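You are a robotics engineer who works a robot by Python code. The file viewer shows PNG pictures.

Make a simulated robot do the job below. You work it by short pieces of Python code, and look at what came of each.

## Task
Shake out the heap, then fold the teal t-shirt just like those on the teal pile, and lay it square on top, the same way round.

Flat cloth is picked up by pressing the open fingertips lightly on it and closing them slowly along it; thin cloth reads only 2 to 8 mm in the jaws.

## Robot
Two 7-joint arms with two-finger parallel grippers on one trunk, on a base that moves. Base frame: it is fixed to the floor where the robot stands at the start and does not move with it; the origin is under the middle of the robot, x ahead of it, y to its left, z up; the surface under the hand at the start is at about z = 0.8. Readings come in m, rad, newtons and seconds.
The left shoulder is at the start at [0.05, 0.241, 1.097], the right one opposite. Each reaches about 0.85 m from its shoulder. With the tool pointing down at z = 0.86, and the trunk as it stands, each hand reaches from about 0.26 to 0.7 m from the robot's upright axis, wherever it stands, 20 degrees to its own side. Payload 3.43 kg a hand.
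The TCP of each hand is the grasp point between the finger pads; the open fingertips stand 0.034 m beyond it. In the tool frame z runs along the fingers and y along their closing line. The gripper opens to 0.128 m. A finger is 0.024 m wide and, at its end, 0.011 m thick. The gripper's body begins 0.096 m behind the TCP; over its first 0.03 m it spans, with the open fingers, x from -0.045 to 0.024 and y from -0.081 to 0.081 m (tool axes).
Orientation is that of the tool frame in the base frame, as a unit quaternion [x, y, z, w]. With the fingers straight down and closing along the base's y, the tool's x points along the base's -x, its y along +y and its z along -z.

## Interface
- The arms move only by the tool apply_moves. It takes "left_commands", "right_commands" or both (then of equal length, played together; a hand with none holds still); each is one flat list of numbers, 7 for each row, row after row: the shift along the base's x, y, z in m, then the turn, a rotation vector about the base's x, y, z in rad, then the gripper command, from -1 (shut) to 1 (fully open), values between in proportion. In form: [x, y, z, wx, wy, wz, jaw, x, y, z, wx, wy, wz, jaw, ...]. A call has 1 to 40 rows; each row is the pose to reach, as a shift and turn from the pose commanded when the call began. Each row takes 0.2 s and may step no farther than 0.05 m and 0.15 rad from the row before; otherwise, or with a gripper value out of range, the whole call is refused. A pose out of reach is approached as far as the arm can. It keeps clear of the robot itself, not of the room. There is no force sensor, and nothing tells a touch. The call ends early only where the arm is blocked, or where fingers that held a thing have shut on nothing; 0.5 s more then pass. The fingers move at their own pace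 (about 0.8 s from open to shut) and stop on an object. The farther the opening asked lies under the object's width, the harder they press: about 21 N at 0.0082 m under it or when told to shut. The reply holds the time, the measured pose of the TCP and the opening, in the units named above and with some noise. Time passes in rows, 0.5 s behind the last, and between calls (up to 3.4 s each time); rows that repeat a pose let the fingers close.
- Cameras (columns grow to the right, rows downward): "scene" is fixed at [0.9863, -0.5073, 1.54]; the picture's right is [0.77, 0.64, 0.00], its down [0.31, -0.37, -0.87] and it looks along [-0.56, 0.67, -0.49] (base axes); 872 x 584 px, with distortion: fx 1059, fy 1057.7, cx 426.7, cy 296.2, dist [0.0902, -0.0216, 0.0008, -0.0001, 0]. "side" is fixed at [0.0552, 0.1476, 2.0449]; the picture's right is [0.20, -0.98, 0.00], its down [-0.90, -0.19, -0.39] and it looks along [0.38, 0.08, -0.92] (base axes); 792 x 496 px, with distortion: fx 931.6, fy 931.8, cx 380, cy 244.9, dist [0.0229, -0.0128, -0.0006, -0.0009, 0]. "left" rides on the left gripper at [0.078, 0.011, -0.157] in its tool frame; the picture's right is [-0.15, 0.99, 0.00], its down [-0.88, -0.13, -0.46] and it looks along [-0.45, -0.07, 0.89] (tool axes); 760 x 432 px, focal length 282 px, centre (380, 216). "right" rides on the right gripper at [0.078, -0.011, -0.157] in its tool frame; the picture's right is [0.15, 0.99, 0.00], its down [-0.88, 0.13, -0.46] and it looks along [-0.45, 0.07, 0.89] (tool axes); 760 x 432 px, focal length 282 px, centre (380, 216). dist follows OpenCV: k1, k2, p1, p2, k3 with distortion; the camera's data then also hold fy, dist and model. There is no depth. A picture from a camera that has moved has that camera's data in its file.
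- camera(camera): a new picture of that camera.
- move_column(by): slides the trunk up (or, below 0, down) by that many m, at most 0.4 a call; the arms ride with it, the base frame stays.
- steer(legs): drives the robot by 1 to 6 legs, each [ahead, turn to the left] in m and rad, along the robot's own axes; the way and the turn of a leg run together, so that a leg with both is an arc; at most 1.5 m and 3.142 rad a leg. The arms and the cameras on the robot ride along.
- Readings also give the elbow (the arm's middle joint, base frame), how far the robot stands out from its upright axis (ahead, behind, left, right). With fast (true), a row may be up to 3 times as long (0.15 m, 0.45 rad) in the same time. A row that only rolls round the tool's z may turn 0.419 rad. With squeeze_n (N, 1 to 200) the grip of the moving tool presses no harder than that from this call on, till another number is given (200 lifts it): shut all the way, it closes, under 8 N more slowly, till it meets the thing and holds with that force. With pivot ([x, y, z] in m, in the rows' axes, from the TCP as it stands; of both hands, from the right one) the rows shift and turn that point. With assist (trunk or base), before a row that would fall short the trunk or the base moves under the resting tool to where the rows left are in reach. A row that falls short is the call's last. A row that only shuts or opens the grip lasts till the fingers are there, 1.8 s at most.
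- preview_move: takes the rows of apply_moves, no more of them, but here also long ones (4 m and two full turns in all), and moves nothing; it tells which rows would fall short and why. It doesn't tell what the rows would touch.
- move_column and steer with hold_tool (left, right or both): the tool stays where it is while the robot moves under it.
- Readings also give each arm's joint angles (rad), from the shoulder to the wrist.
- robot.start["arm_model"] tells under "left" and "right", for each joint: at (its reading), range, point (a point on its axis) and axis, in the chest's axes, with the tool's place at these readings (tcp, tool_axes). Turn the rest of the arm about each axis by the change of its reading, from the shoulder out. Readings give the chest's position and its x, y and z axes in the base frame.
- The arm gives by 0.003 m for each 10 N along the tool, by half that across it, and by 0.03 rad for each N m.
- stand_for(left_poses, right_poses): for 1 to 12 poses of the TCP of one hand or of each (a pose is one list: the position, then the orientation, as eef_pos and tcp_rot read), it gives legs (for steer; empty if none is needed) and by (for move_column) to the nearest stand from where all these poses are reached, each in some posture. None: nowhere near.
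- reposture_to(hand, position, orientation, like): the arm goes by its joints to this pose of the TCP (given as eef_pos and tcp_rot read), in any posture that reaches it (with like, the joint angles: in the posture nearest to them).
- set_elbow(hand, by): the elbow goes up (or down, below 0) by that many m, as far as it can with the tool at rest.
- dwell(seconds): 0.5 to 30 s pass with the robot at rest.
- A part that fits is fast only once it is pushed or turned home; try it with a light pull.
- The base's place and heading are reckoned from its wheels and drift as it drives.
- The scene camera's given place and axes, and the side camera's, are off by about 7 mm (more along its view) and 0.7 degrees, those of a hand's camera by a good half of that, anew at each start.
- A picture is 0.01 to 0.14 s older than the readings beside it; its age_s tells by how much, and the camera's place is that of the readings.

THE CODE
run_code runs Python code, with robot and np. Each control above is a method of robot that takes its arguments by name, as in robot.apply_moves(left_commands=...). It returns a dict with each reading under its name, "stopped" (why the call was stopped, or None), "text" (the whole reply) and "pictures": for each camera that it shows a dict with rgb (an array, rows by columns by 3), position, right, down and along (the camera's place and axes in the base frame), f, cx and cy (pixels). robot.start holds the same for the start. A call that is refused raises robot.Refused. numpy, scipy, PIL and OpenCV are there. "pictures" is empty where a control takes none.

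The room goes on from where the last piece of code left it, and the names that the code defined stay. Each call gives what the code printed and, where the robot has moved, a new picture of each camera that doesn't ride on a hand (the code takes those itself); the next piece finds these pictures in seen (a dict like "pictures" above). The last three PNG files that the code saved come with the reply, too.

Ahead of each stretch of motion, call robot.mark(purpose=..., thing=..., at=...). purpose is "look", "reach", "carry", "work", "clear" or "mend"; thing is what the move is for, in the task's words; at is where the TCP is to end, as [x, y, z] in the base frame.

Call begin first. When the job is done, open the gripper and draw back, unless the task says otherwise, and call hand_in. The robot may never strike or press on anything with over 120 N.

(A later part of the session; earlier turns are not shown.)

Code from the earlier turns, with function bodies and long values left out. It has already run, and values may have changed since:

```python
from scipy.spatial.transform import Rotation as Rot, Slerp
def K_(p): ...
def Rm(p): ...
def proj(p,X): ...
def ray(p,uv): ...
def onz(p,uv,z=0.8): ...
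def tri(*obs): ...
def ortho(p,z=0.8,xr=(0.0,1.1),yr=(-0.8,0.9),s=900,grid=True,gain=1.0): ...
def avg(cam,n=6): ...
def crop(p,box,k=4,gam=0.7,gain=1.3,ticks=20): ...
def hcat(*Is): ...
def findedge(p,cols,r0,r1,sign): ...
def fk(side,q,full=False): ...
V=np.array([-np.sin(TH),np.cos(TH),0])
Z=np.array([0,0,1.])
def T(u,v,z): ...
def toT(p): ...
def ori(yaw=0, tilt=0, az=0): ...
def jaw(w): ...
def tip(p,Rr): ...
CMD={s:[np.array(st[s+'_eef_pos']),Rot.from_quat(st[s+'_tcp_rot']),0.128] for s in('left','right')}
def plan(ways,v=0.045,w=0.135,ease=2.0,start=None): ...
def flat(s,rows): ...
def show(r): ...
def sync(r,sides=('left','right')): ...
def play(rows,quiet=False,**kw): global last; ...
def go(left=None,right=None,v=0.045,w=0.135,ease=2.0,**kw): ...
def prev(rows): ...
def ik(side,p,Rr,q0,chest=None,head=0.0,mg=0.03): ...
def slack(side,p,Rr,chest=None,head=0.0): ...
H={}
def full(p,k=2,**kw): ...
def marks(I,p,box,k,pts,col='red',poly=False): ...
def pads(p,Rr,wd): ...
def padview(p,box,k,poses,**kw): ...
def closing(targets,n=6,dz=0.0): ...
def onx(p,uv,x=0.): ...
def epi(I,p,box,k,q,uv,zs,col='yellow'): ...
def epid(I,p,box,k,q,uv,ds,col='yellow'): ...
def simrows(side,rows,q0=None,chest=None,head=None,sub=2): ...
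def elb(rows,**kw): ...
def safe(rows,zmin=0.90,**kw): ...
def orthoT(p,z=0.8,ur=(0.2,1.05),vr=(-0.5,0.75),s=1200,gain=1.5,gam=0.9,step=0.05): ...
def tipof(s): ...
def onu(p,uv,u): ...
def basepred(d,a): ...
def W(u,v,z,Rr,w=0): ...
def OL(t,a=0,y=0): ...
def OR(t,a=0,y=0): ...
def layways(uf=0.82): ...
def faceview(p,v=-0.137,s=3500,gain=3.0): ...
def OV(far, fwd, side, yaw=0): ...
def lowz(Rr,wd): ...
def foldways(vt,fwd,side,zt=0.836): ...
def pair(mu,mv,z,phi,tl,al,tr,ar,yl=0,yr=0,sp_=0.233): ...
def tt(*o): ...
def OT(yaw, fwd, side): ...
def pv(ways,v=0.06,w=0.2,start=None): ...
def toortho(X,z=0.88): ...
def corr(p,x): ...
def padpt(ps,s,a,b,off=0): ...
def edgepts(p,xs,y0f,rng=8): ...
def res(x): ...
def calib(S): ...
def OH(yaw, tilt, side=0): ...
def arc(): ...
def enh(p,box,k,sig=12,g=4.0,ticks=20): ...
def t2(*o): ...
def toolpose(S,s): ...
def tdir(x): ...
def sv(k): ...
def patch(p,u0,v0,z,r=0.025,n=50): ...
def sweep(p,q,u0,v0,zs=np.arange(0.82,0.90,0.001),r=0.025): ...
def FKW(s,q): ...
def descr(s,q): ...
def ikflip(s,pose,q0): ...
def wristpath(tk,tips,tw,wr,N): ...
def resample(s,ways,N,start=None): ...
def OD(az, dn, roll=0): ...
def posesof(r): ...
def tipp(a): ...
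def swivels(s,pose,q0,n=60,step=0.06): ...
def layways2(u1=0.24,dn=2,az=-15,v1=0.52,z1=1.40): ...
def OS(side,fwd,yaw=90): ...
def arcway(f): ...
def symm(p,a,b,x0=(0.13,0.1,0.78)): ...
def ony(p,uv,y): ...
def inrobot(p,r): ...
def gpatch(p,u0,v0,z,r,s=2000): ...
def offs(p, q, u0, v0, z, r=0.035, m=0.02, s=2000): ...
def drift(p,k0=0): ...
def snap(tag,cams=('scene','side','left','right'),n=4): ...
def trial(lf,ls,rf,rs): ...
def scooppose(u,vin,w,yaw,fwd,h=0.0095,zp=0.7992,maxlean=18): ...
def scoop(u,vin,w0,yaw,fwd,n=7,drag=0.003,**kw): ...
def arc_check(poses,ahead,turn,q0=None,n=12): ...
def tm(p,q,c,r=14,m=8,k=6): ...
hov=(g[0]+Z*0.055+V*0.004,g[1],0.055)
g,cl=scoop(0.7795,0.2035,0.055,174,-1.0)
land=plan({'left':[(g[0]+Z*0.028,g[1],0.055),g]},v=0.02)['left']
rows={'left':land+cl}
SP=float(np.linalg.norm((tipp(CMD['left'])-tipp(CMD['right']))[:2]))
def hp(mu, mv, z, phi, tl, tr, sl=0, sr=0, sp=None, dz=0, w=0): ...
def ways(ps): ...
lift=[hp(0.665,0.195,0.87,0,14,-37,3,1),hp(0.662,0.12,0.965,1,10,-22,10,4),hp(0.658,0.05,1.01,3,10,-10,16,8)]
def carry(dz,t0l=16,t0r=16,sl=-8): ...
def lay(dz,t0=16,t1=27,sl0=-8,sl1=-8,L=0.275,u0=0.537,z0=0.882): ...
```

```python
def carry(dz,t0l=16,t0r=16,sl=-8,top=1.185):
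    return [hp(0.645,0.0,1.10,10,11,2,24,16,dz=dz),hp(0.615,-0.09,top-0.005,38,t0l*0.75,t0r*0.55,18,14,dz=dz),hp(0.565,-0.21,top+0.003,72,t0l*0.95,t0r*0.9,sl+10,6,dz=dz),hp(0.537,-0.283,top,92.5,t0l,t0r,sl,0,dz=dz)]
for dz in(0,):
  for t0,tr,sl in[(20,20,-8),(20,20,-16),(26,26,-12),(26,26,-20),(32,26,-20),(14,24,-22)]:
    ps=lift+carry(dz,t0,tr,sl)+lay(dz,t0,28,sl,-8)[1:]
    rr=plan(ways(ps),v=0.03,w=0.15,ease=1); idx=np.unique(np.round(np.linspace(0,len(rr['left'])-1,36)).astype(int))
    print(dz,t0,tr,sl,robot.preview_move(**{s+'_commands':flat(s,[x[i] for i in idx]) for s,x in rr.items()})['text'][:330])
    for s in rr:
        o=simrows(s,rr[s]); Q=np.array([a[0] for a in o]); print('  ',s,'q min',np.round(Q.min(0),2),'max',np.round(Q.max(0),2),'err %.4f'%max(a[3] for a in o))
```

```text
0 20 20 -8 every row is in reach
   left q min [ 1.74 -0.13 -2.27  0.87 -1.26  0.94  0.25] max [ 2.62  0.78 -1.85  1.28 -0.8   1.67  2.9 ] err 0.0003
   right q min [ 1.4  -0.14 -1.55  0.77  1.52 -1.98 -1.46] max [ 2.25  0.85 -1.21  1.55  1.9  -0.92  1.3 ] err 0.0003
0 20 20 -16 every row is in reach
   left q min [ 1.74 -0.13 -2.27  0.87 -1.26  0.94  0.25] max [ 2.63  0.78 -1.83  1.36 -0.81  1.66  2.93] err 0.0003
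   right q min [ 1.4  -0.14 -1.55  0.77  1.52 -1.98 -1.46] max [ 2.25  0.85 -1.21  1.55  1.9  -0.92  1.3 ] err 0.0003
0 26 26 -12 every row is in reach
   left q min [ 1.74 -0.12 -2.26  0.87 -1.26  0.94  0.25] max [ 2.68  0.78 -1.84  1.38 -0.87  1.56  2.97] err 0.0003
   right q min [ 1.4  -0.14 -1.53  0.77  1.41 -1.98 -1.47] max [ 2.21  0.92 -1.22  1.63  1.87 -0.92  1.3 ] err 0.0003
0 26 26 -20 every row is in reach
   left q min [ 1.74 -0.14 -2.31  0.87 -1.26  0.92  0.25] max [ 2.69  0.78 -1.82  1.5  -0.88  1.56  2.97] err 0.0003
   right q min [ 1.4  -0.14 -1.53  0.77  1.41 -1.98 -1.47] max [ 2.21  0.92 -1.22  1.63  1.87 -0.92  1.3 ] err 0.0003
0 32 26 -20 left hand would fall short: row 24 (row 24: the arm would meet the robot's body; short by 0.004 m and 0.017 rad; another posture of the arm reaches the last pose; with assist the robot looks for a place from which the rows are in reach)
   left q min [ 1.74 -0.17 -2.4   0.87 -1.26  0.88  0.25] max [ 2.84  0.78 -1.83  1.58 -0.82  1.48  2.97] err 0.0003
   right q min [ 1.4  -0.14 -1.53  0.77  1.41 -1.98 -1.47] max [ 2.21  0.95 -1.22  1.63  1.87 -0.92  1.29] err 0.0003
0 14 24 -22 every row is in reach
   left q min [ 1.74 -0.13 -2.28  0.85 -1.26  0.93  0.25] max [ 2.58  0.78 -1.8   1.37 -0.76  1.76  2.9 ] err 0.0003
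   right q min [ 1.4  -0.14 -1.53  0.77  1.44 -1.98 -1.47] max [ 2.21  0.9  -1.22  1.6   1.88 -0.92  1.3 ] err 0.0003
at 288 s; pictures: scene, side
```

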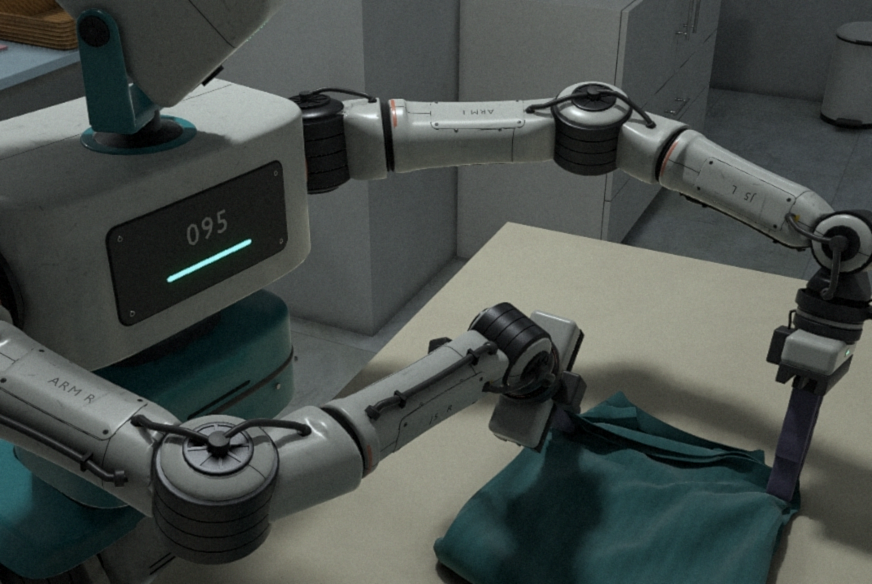

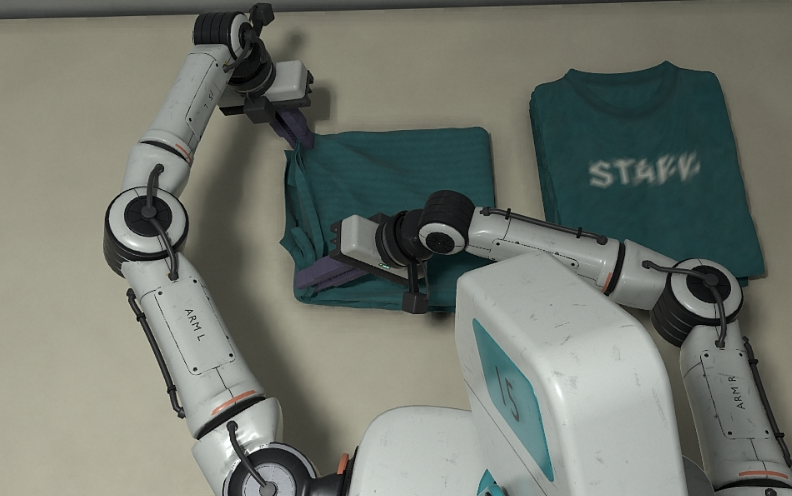

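```python
lift=[hp(0.665,0.198,0.865,0,15,-38,0,1),hp(0.662,0.125,0.96,1,10,-26,3,3)]
carry1=[hp(0.655,0.045,1.04,4,8,-16,7,6),hp(0.642,-0.01,1.125,13,9,-12,11,11),hp(0.612,-0.09,1.182,38,14,0,12,16),hp(0.565,-0.21,1.188,72,18,16,3,10),hp(0.539,-0.284,1.185,92.5,19,23,-6,2)]
ps=lift+carry1+lay(0,19,27,-6,-6)[1:]
rr=plan(ways(ps),v=0.03,w=0.15,ease=1); idx=np.unique(np.round(np.linspace(0,len(rr['left'])-1,38)).astype(int))
t=robot.preview_move(**{s+'_commands':flat(s,[x[i] for i in idx]) for s,x in rr.items()})['text']; print(t[:300])
for s in rr:
    o=simrows(s,rr[s]); Q=np.array([a[0] for a in o]); print('  ',s,'q min',np.round(Q.min(0),2),'max',np.round(Q.max(0),2),'err %.4f'%max(a[3] for a in o))
print('spacing',np.round([np.linalg.norm(tipp(l)-tipp(r_)) for l,r_ in zip(rr['left'],rr['right'])],3))
if 'every row' in t:
    rows=plan(ways(lift),v=0.025,w=0.11)
    robot.mark(purpose='carry',thing='folded t-shirt onto the teal pile',at=[float(x) for x in ps[-1][0][0]])
    play(rows); A=snap('lift16',n=4)
    hcat(full(A['left'],1,gain=1.5),full(A['right'],1,gain=1.5)).save('a.png')
    crop(A['scene'],(420,280,872,584),3,gain=2.8).save('b.png'); crop(A['side'],(240,60,560,330),4,gain=2.0).save('c.png')
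```

```text
every row is in reach
   left q min [ 1.73 -0.18 -2.31  0.79 -1.14  0.98  0.23] max [ 2.63  0.75 -1.9   1.17 -0.75  1.69  2.86] err 0.0003
   right q min [ 1.4  -0.14 -1.53  0.72  1.48 -1.98 -1.49] max [ 2.2   0.89 -1.12  1.49  1.97 -0.92  1.28] err 0.0003
spacing [0.231 0.231 0.231 0.231 0.231 0.231 0.231 0.231 0.231 0.231 0.231 0.231
 0.231 0.231 0.231 0.23  0.23  0.231 0.231 0.231 0.23  0.23  0.23  0.231
 0.23  0.229 0.231 0.233 0.232 0.231 0.231 0.231 0.231 0.231 0.231 0.231
 0.231 0.231 0.231 0.231 0.231]
t=290.7 stopped=None
 left: [0.7212, 0.3143, 0.9935] T[0.7754 0.1329 0.9935] err [-0.0003 -0.      0.0001] 0.003 w=0.0068 q=[1.993, 0.586, -1.96, 1.028, -1.087, 1.485, 0.579]
 right: [0.5027, 0.2349, 0.9914] T[0.5443 0.108  0.9914] err [-0.0006 -0.0002  0.0009] 0.003 w=0.0084 q=[1.728, -0.058, -1.407, 1.419, 1.785, -1.293, 1.283]
 chest [0.1257, 0.0299, 1.0969] base [0.1281, 0.0311, 0.033]
at 291 s; pictures: scene, side, a.png, b.png, c.png
```

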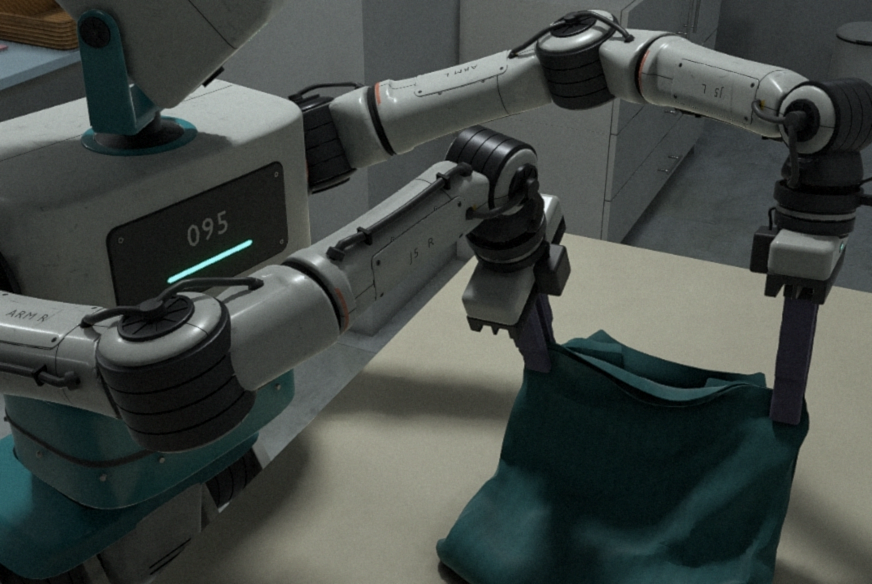

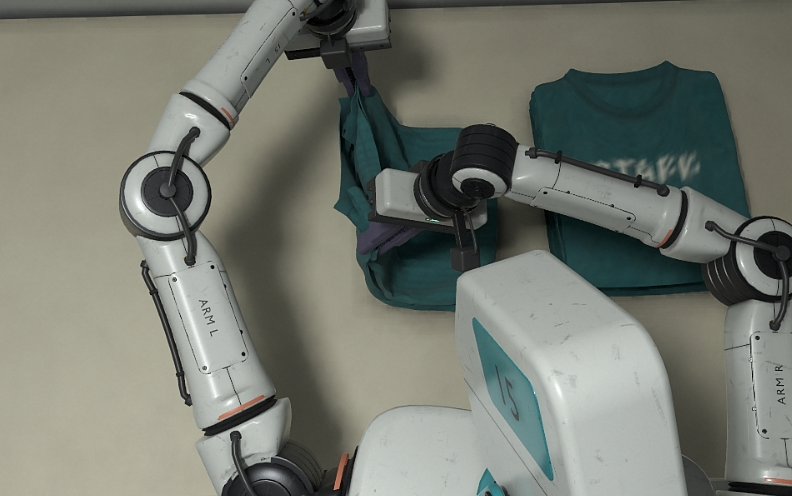

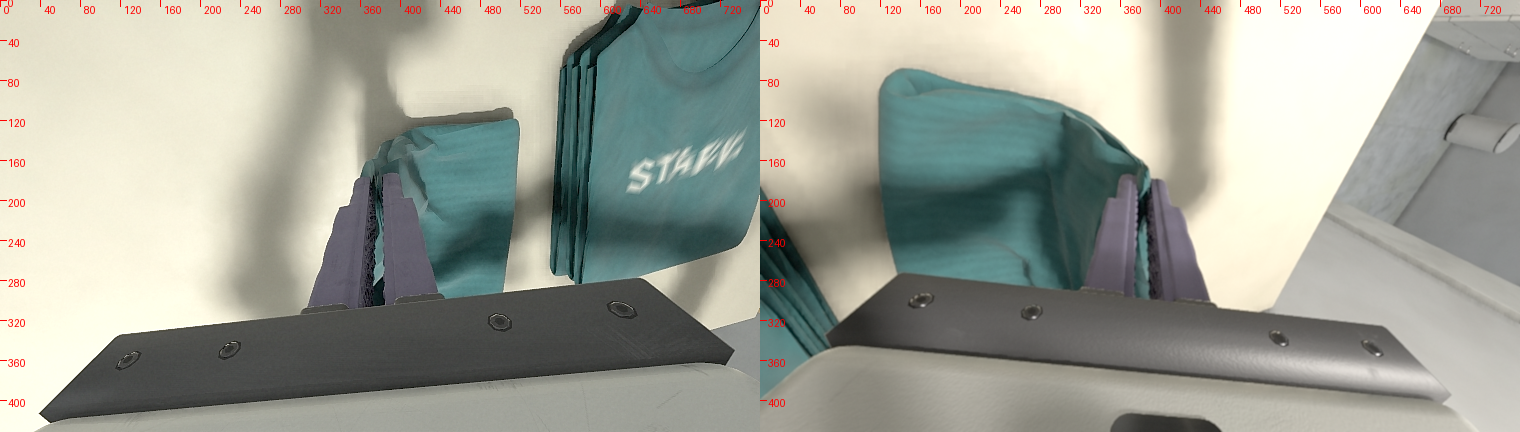

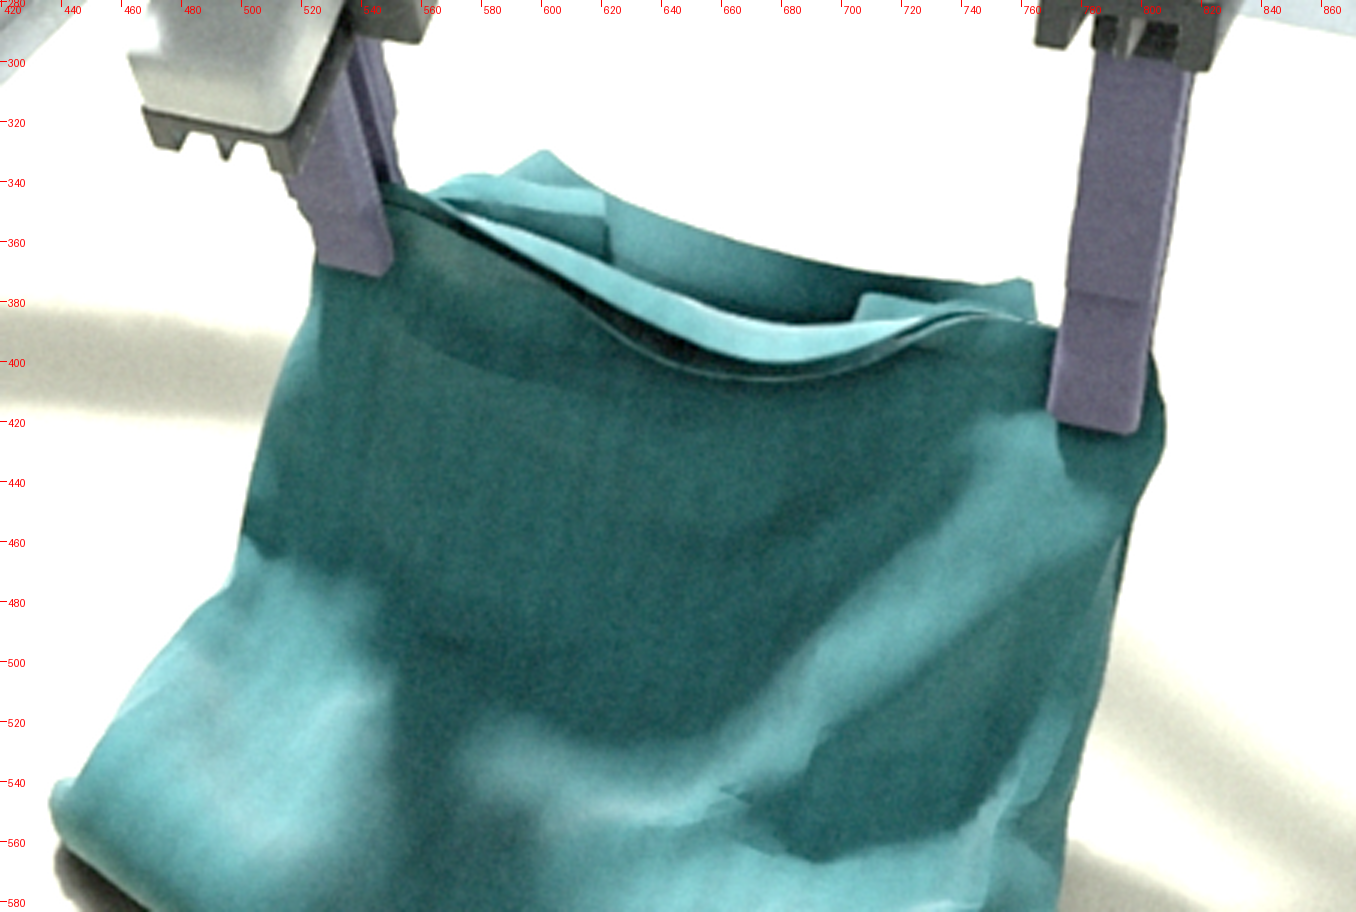

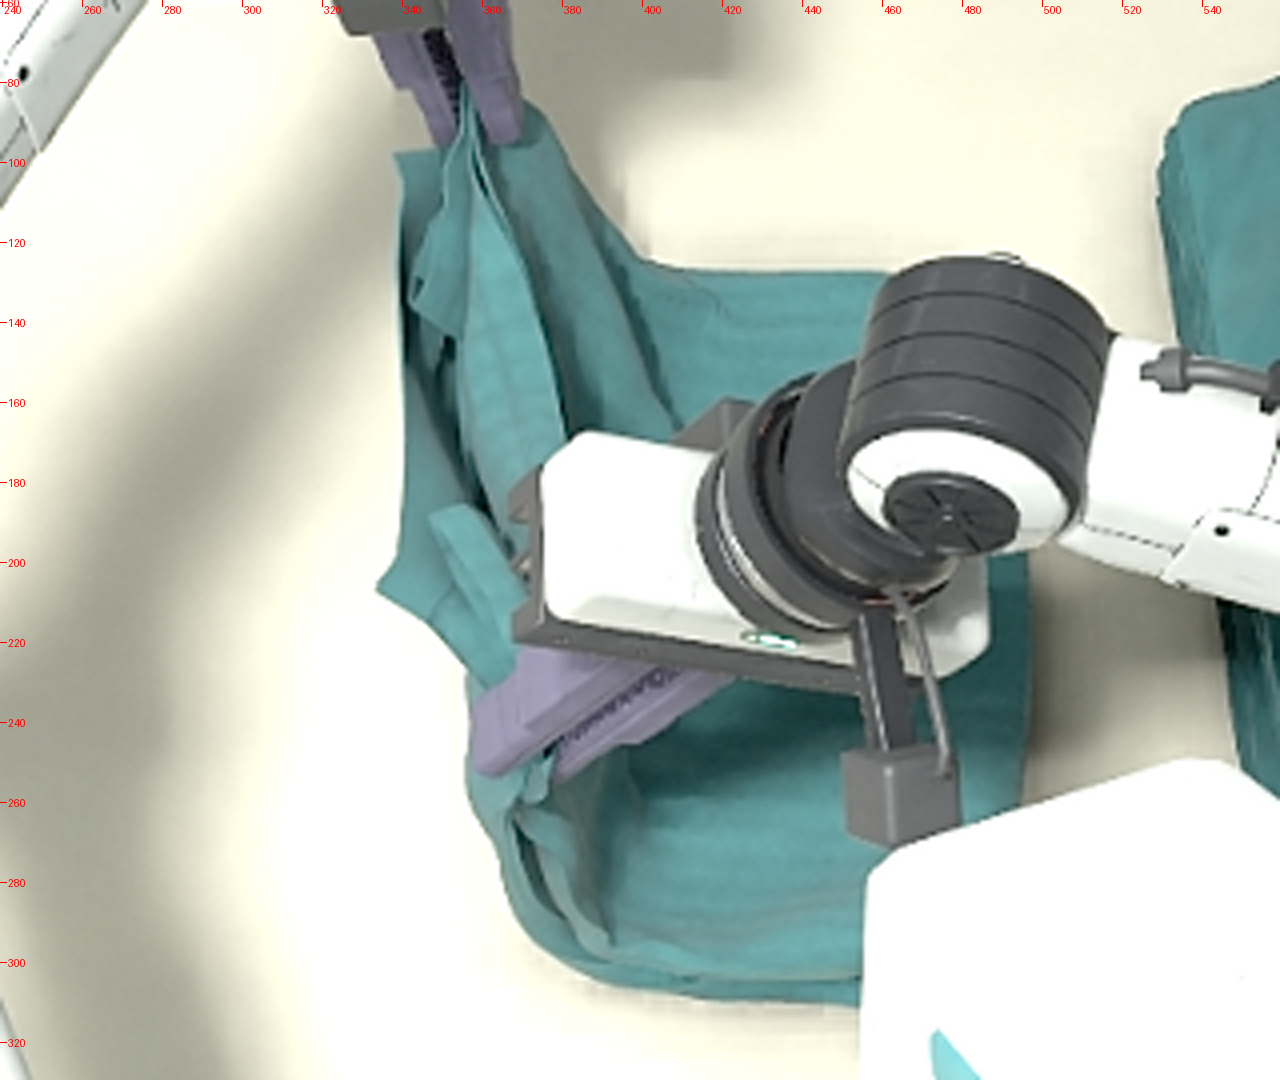

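```python
carry1=[hp(0.655,0.05,1.04,4,8,-16,7,6),hp(0.643,0.0,1.13,12,9,-13,11,12),hp(0.612,-0.088,1.185,38,14,0,12,18),hp(0.565,-0.21,1.19,72,18,17,3,11),hp(0.539,-0.284,1.183,92.5,19,23,-6,2)]
rows=plan(ways(carry1),v=0.028,w=0.10,ease=3)
if safe(rows):
    play(rows); A=snap('hang4',n=4)
    hcat(full(A['left'],1,gain=1.6),full(A['right'],1,gain=1.6)).save('a.png')
    full(A['scene'],2,gain=2.6).save('b.png')
```

```text
left elbow zmin 1.203 wrist zmin 1.231 elbow end [0.321 0.218 1.361] err 0.0003 q [ 2.64 -0.13 -1.91  1.06 -0.73  1.58  2.85]
right elbow zmin 1.153 wrist zmin 1.210 elbow end [ 0.363 -0.432  1.218] err 0.0003 q [ 2.16  0.89 -1.27  1.43  1.76 -1.96 -1.17]
26 rows: every row is in reach
t=296.7 stopped=None
 left: [0.547, -0.0366, 1.2149] T[ 0.5224 -0.1662  1.2149] err [-0.0002 -0.0008 -0.0001] 0.003 w=0.0065 q=[2.641, -0.131, -1.908, 1.058, -0.74, 1.59, 2.85]
 right: [0.6115, -0.2632, 1.2136] T[ 0.5309 -0.4017  1.2136] err [ 0.0002 -0.0004 -0.0007] 0.002 w=0.008 q=[2.286, 0.902, -1.475, 1.433, 1.852, -1.878, -1.194]
 chest [0.1258, 0.0299, 1.0962] base [0.1281, 0.0311, 0.033]
at 297 s; pictures: scene, side, a.png, b.png
```

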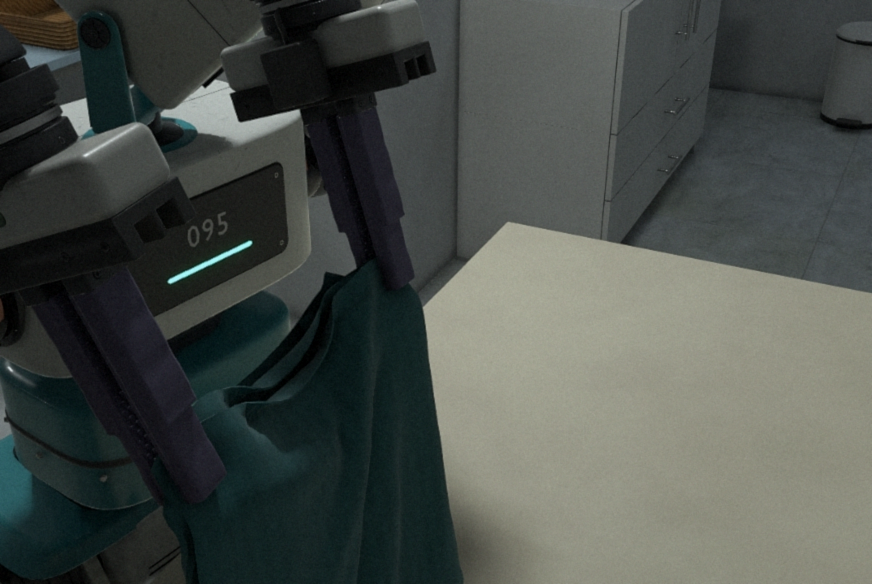

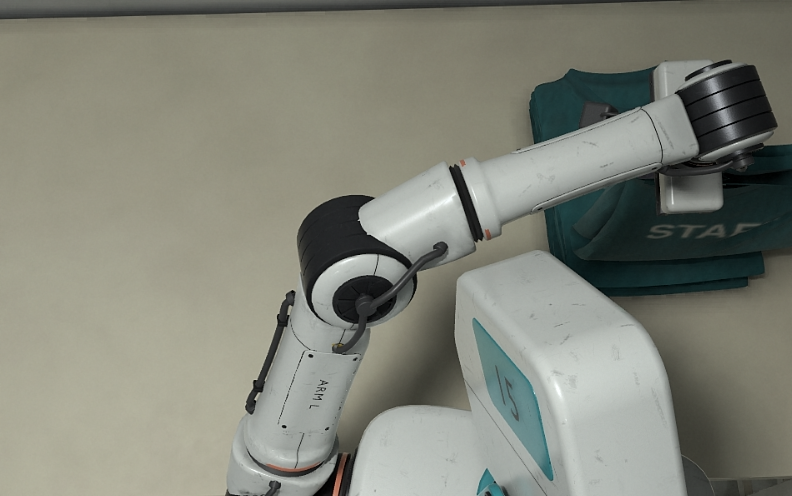

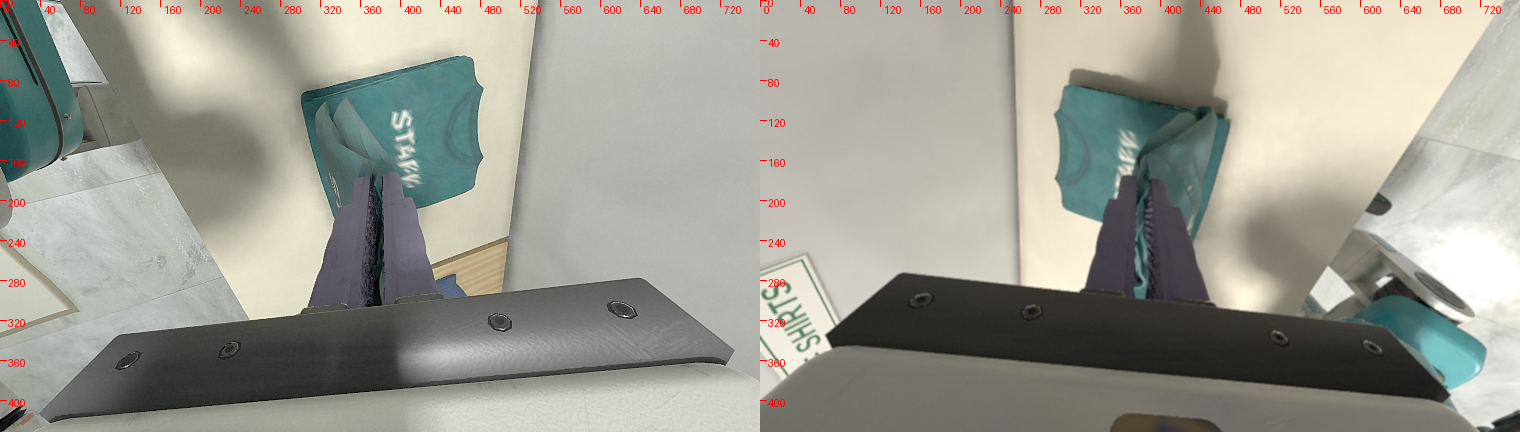

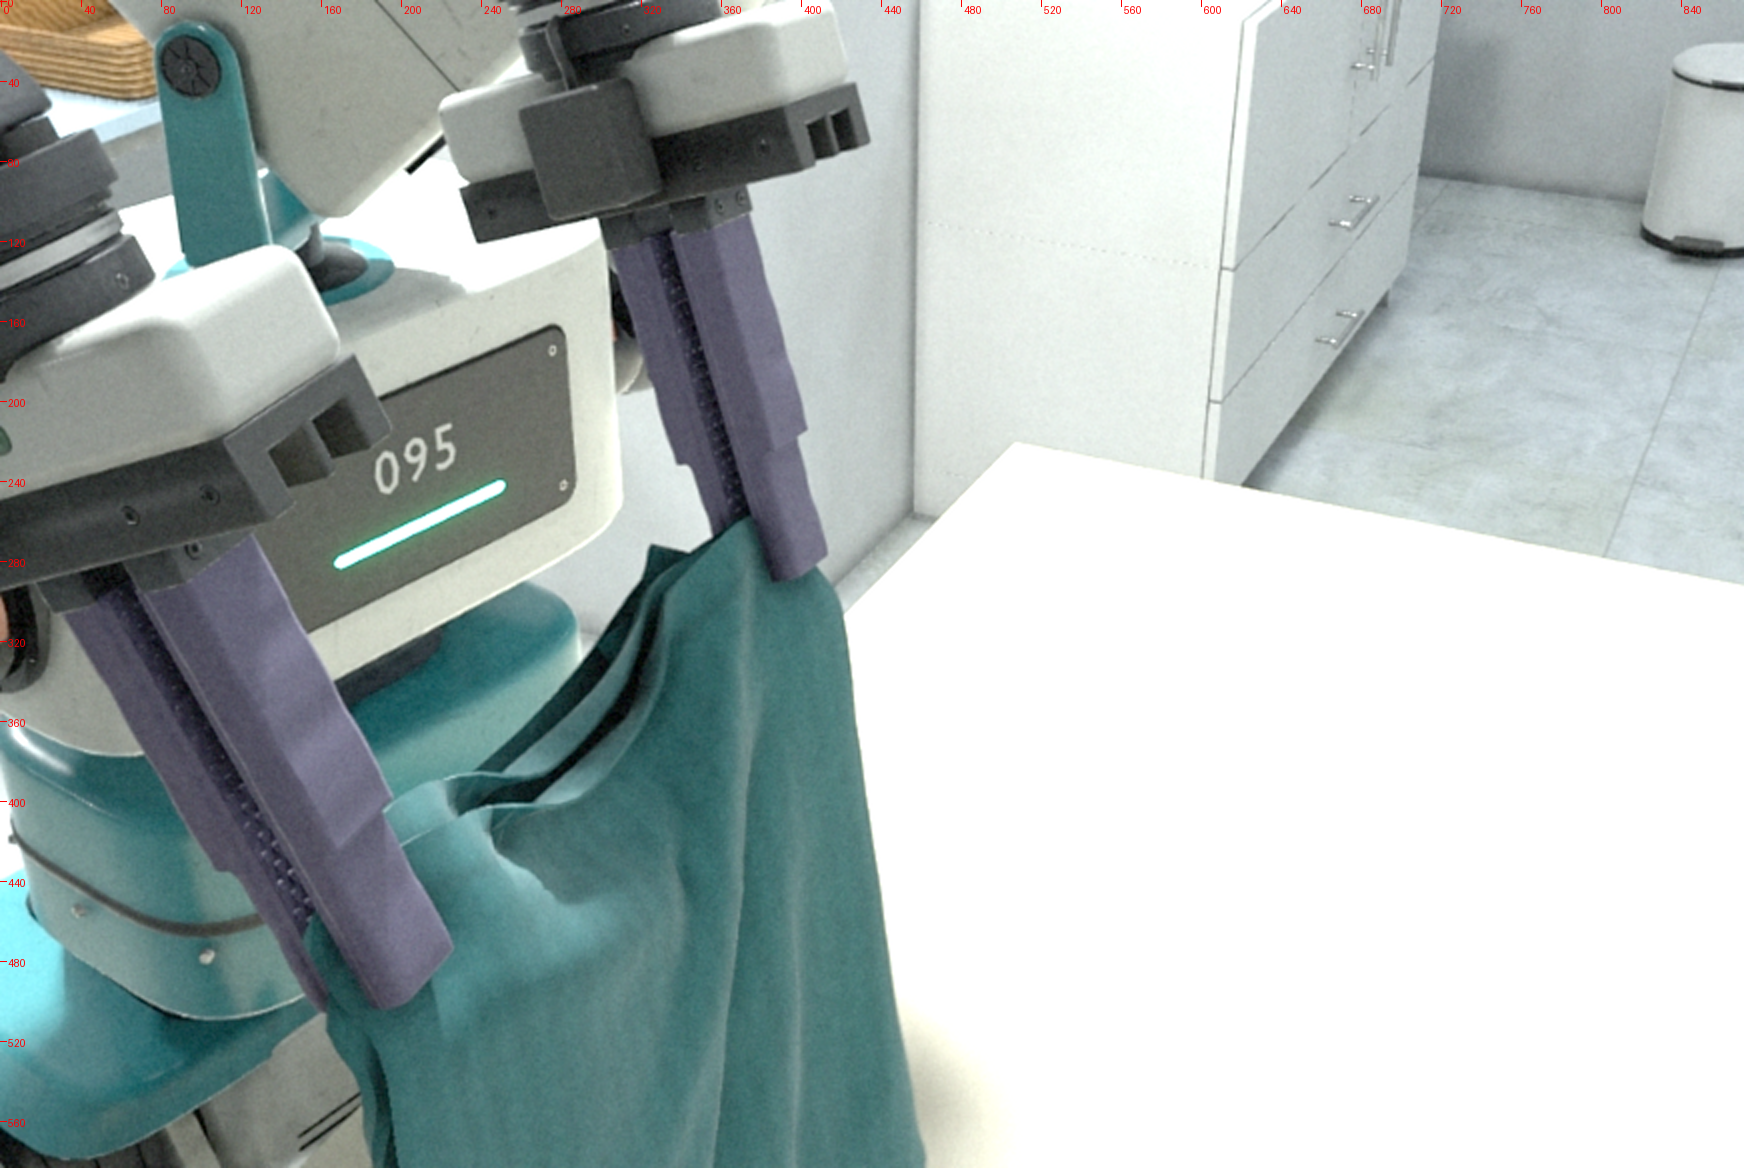

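```python
hcat(crop(A['left'],(285,50,425,230),6,gain=2.0,gam=0.8,ticks=10),crop(A['right'],(350,70,490,250),6,gain=2.0,gam=0.8,ticks=10)).save('a.png')
crop(A['side'],(530,150,792,310),6,gain=3.0,gam=0.9,ticks=10).save('b.png')
hcat(orthoT(A['left'],0.86,(0.48,0.92),(-0.45,-0.10),2000,gain=1.6,step=0.02),orthoT(A['right'],0.86,(0.48,0.92),(-0.45,-0.10),2000,gain=1.6,step=0.02)).save('c.png')
for c in('left','right'): print(c,toT(A[c]['position']))
```

```text
left [ 0.4865 -0.0792  1.3538]
right [ 0.4854 -0.4835  1.3553]
at 297 s; pictures: a.png, b.png, c.png
```

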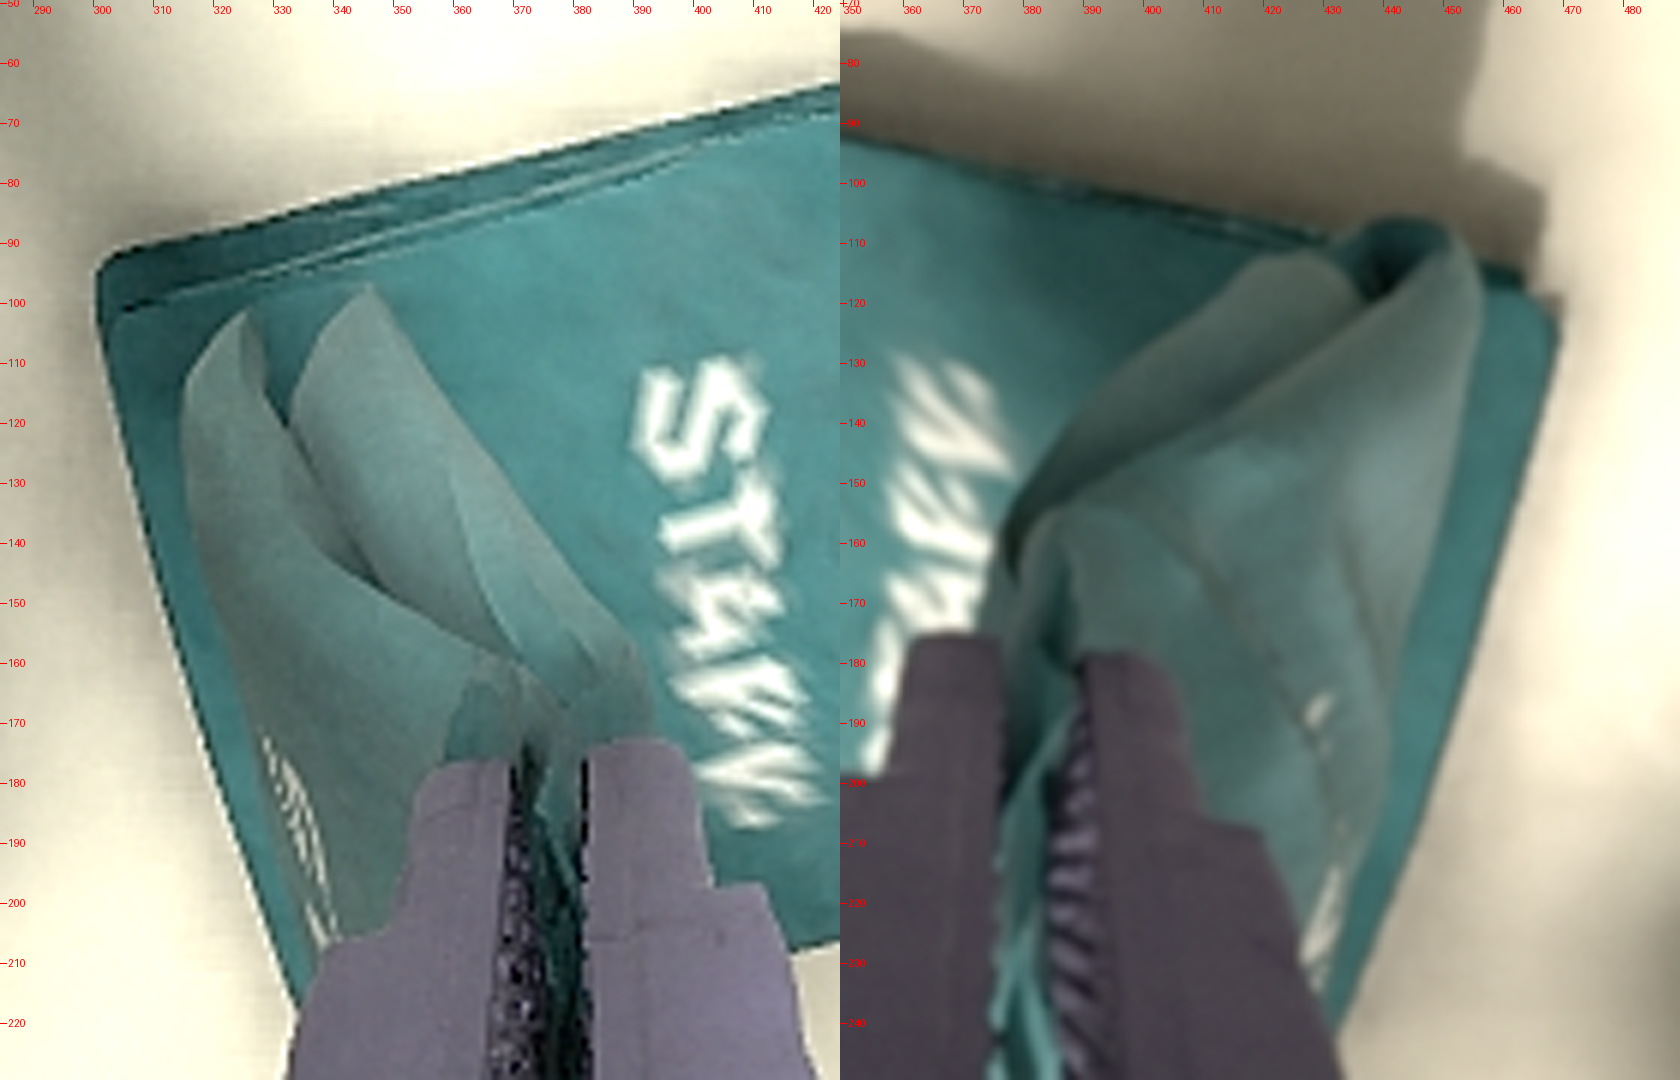

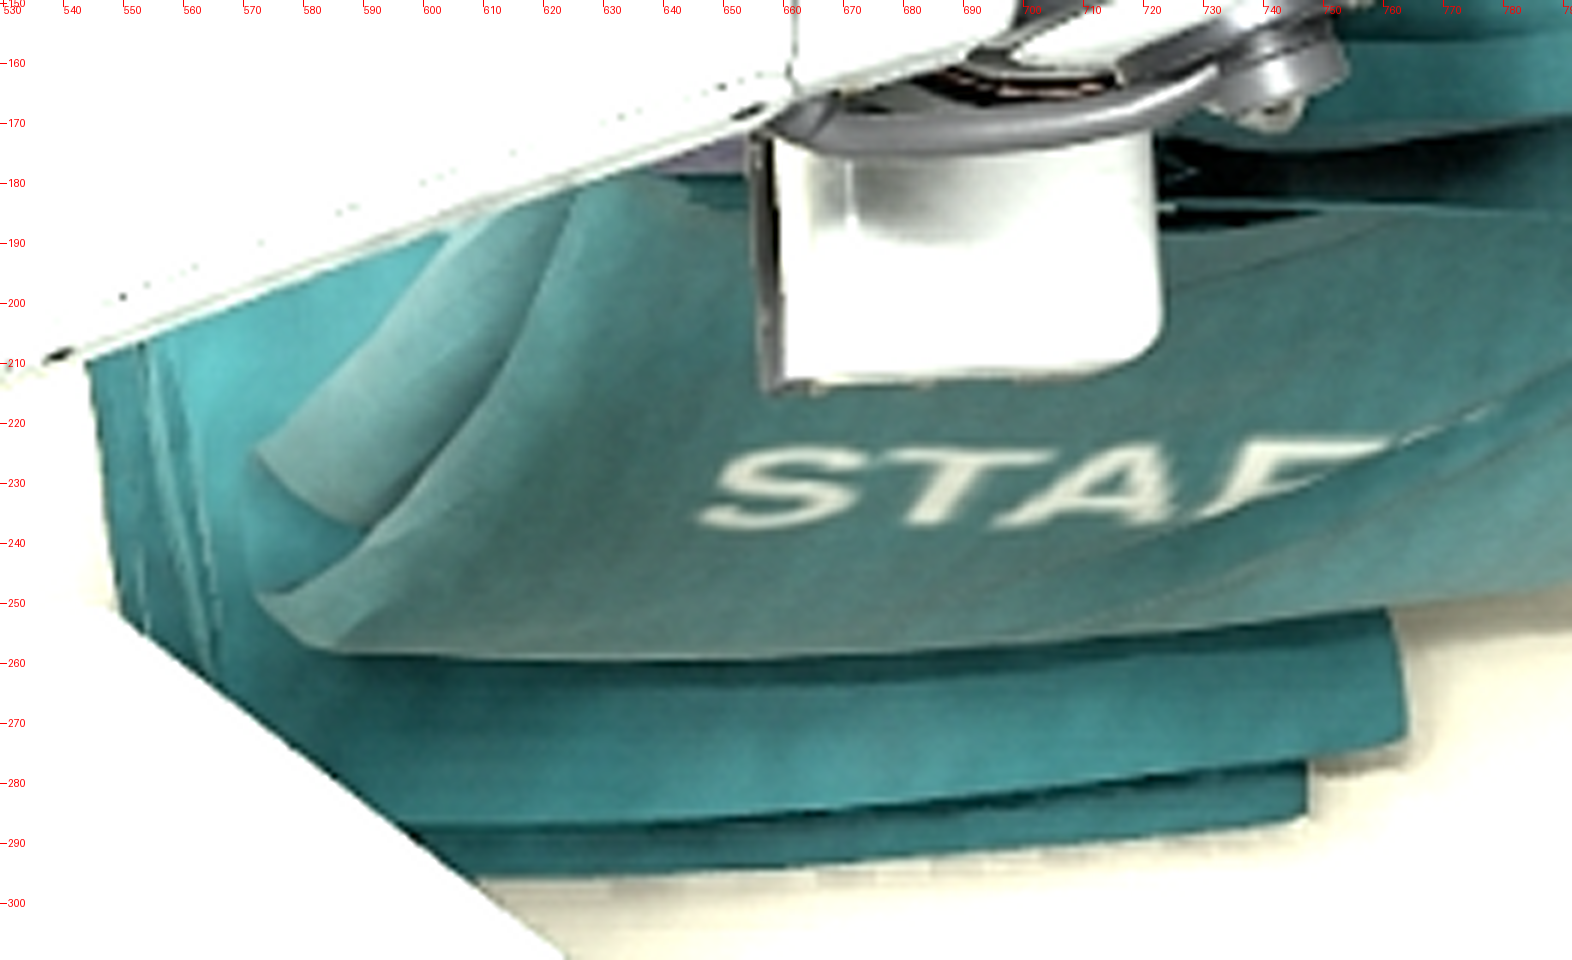

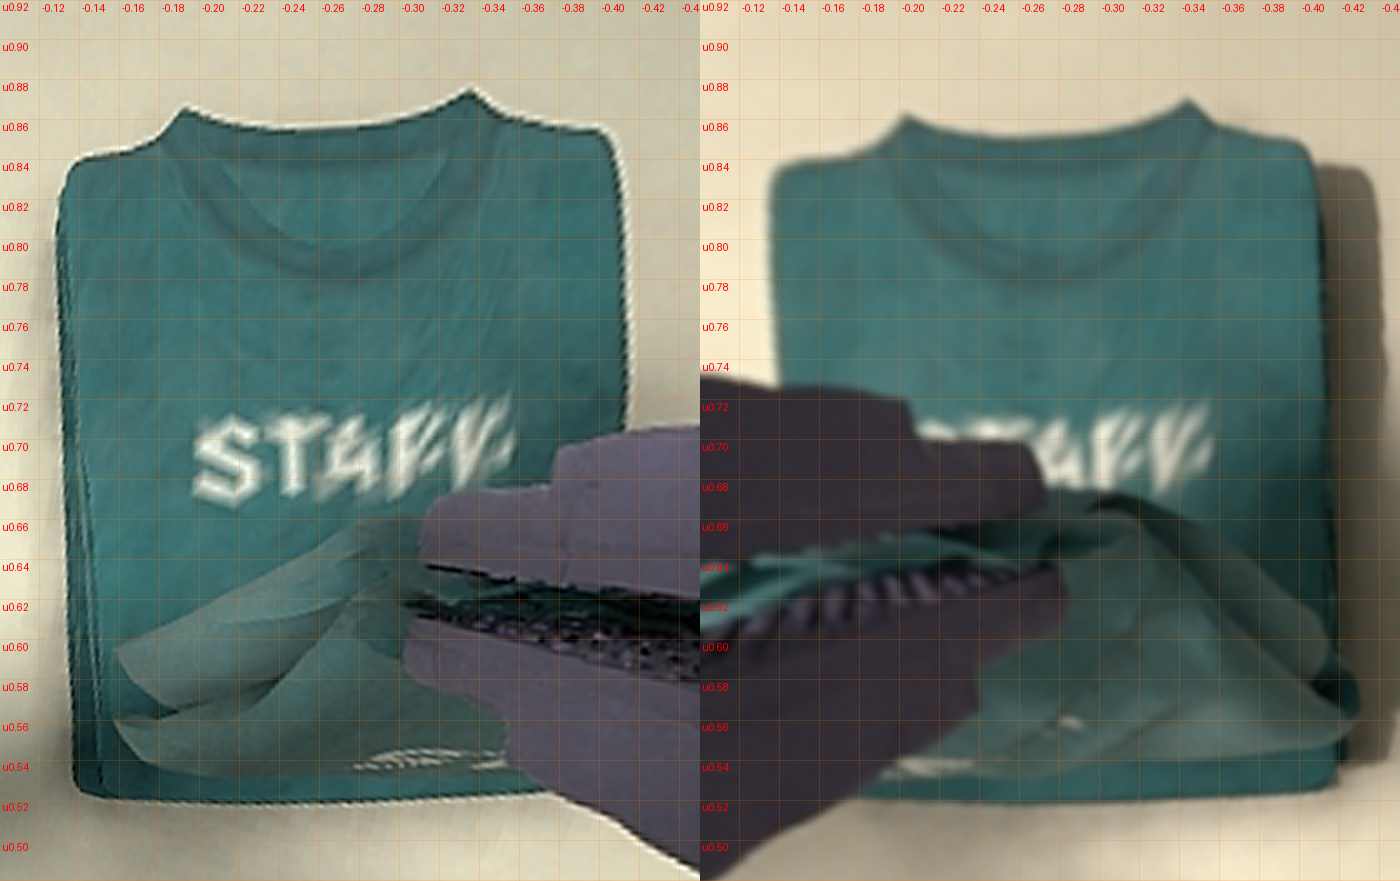

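```python
print('L near lobe',tt(('side',(572,248.5)),('left',(325.5,101))))
print('L far lobe',tt(('side',(572,224.5)),('left',(346,97))))
print('L near belly',tt(('side',(582,258)),('left',(315,114))))
for z in(0.88,0.895,0.91,0.93): print(z,[toT(onz(A['right'],uv,z)).tolist() for uv in[(444,105),(456,118),(425,111)]])
print('print S',tt(('side',(646,236)),('left',(329,173))))
print(toT(tipp(CMD['left'])),toT(tipp(CMD['right'])))
for nm,u0,v0 in[('print',0.695,-0.22),('collar',0.79,-0.27),('farL',0.835,-0.15),('farR',0.85,-0.39)]:
    print(nm,sweep(A['left'],A['right'],u0,v0),[offs(H['fold7']['side'],A[c],u0,v0,0.856,r=0.025) for c in('left','right')])
```

```text
L near lobe ([0.555, -0.1502, 0.8978], [0.1, 0.1])
L far lobe ([0.5831, -0.1491, 0.9147], [0.8, 0.8])
L near belly ([0.5335, -0.1595, 0.9159], [1.8, 1.7])
0.88 [[0.5708, -0.4323, 0.88], [0.5469, -0.4184, 0.88], [0.598, -0.4167, 0.88]]
0.895 [[0.5681, -0.4339, 0.895], [0.545, -0.4204, 0.895], [0.5945, -0.4188, 0.895]]
0.91 [[0.5654, -0.4356, 0.91], [0.5431, -0.4225, 0.91], [0.5909, -0.4209, 0.91]]
0.93 [[0.5618, -0.4377, 0.93], [0.5405, -0.4252, 0.93], [0.5862, -0.4237, 0.93]]
print S ([0.521, -0.2142, 1.0146], [1.1, 1.1])
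[ 0.534  -0.1685  1.183 ] [ 0.544  -0.3995  1.183 ]
print (0.864, 0.38) [(np.float64(0.005), np.float64(0.0), 1.0), (np.float64(-0.02), np.float64(0.02), 0.1)]
collar (0.856, 0.71) [(np.float64(0.0055), np.float64(0.001), 0.98), (np.float64(0.003), np.float64(0.0005), 0.92)]
farL (0.851, 0.71) [(np.float64(0.005), np.float64(-0.0015), 0.98), (np.float64(0.0025), np.float64(-0.003), 0.95)]
farR (0.899, 0.68) [(np.float64(0.006), np.float64(0.0), 0.99), (np.float64(0.0025), np.float64(0.004), 0.96)]
at 297 s; pictures: none, as the robot has not moved
```

```python
p1=[hp(0.516,-0.278,1.172,92.5,16,21,-7,2),hp(0.510,-0.277,1.154,92.5,15,20,-7,2)]
p2=[hp(0.562,-0.2765,1.133,92.5,16,20,-6,1),hp(0.617,-0.276,1.095,92.5,17,20,-6,1),hp(0.685,-0.275,1.036,92.6,19,20,-6,0)]
ra=plan(ways(p1),v=0.012,ease=2); rb=plan(ways(p2),v=0.022,ease=2,start={s:ra[s][-1] for s in ra})
rows={s:ra[s]+rb[s] for s in ra}
if safe(rows):
    play(rows); A=snap('lay4',n=5)
    hcat(orthoT(A['left'],0.868,(0.48,0.92),(-0.47,-0.10),2000,gain=1.7,step=0.02),orthoT(A['right'],0.868,(0.48,0.92),(-0.47,-0.10),2000,gain=1.7,step=0.02)).save('a.png')
    hcat(full(A['left'],1,gain=1.6),full(A['right'],1,gain=1.6)).save('b.png')
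    crop(A['side'],(510,40,792,310),5,gain=2.6,gam=0.9).save('c.png')
```

```text
left elbow zmin 1.293 wrist zmin 1.290 elbow end [0.405 0.233 1.293] err 0.0002 q [ 2.3  -0.1  -2.12  1.06 -0.92  1.29  2.73]
right elbow zmin 1.194 wrist zmin 1.290 elbow end [ 0.425 -0.378  1.194] err 0.0002 q [ 1.97  0.67 -1.61  1.18  1.69 -1.54 -1.3 ]
16 rows: every row is in reach
t=302.2 stopped=None
 left: [0.6865, 0.0075, 1.0676] T[ 0.6684 -0.1567  1.0676] err [-0.0001 -0.0002 -0.0004] 0.004 w=0.0065 q=[2.293, -0.093, -2.108, 1.063, -0.934, 1.288, 2.735]
 right: [0.7528, -0.2176, 1.0678] T[ 0.679  -0.3911  1.0678] err [ 0.0004 -0.0001 -0.0001] 0.005 w=0.008 q=[1.979, 0.663, -1.634, 1.176, 1.705, -1.534, -1.307]
 chest [0.1257, 0.0299, 1.0967] base [0.1281, 0.0311, 0.033]
at 302 s; pictures: scene, side, a.png, b.png, c.png
```

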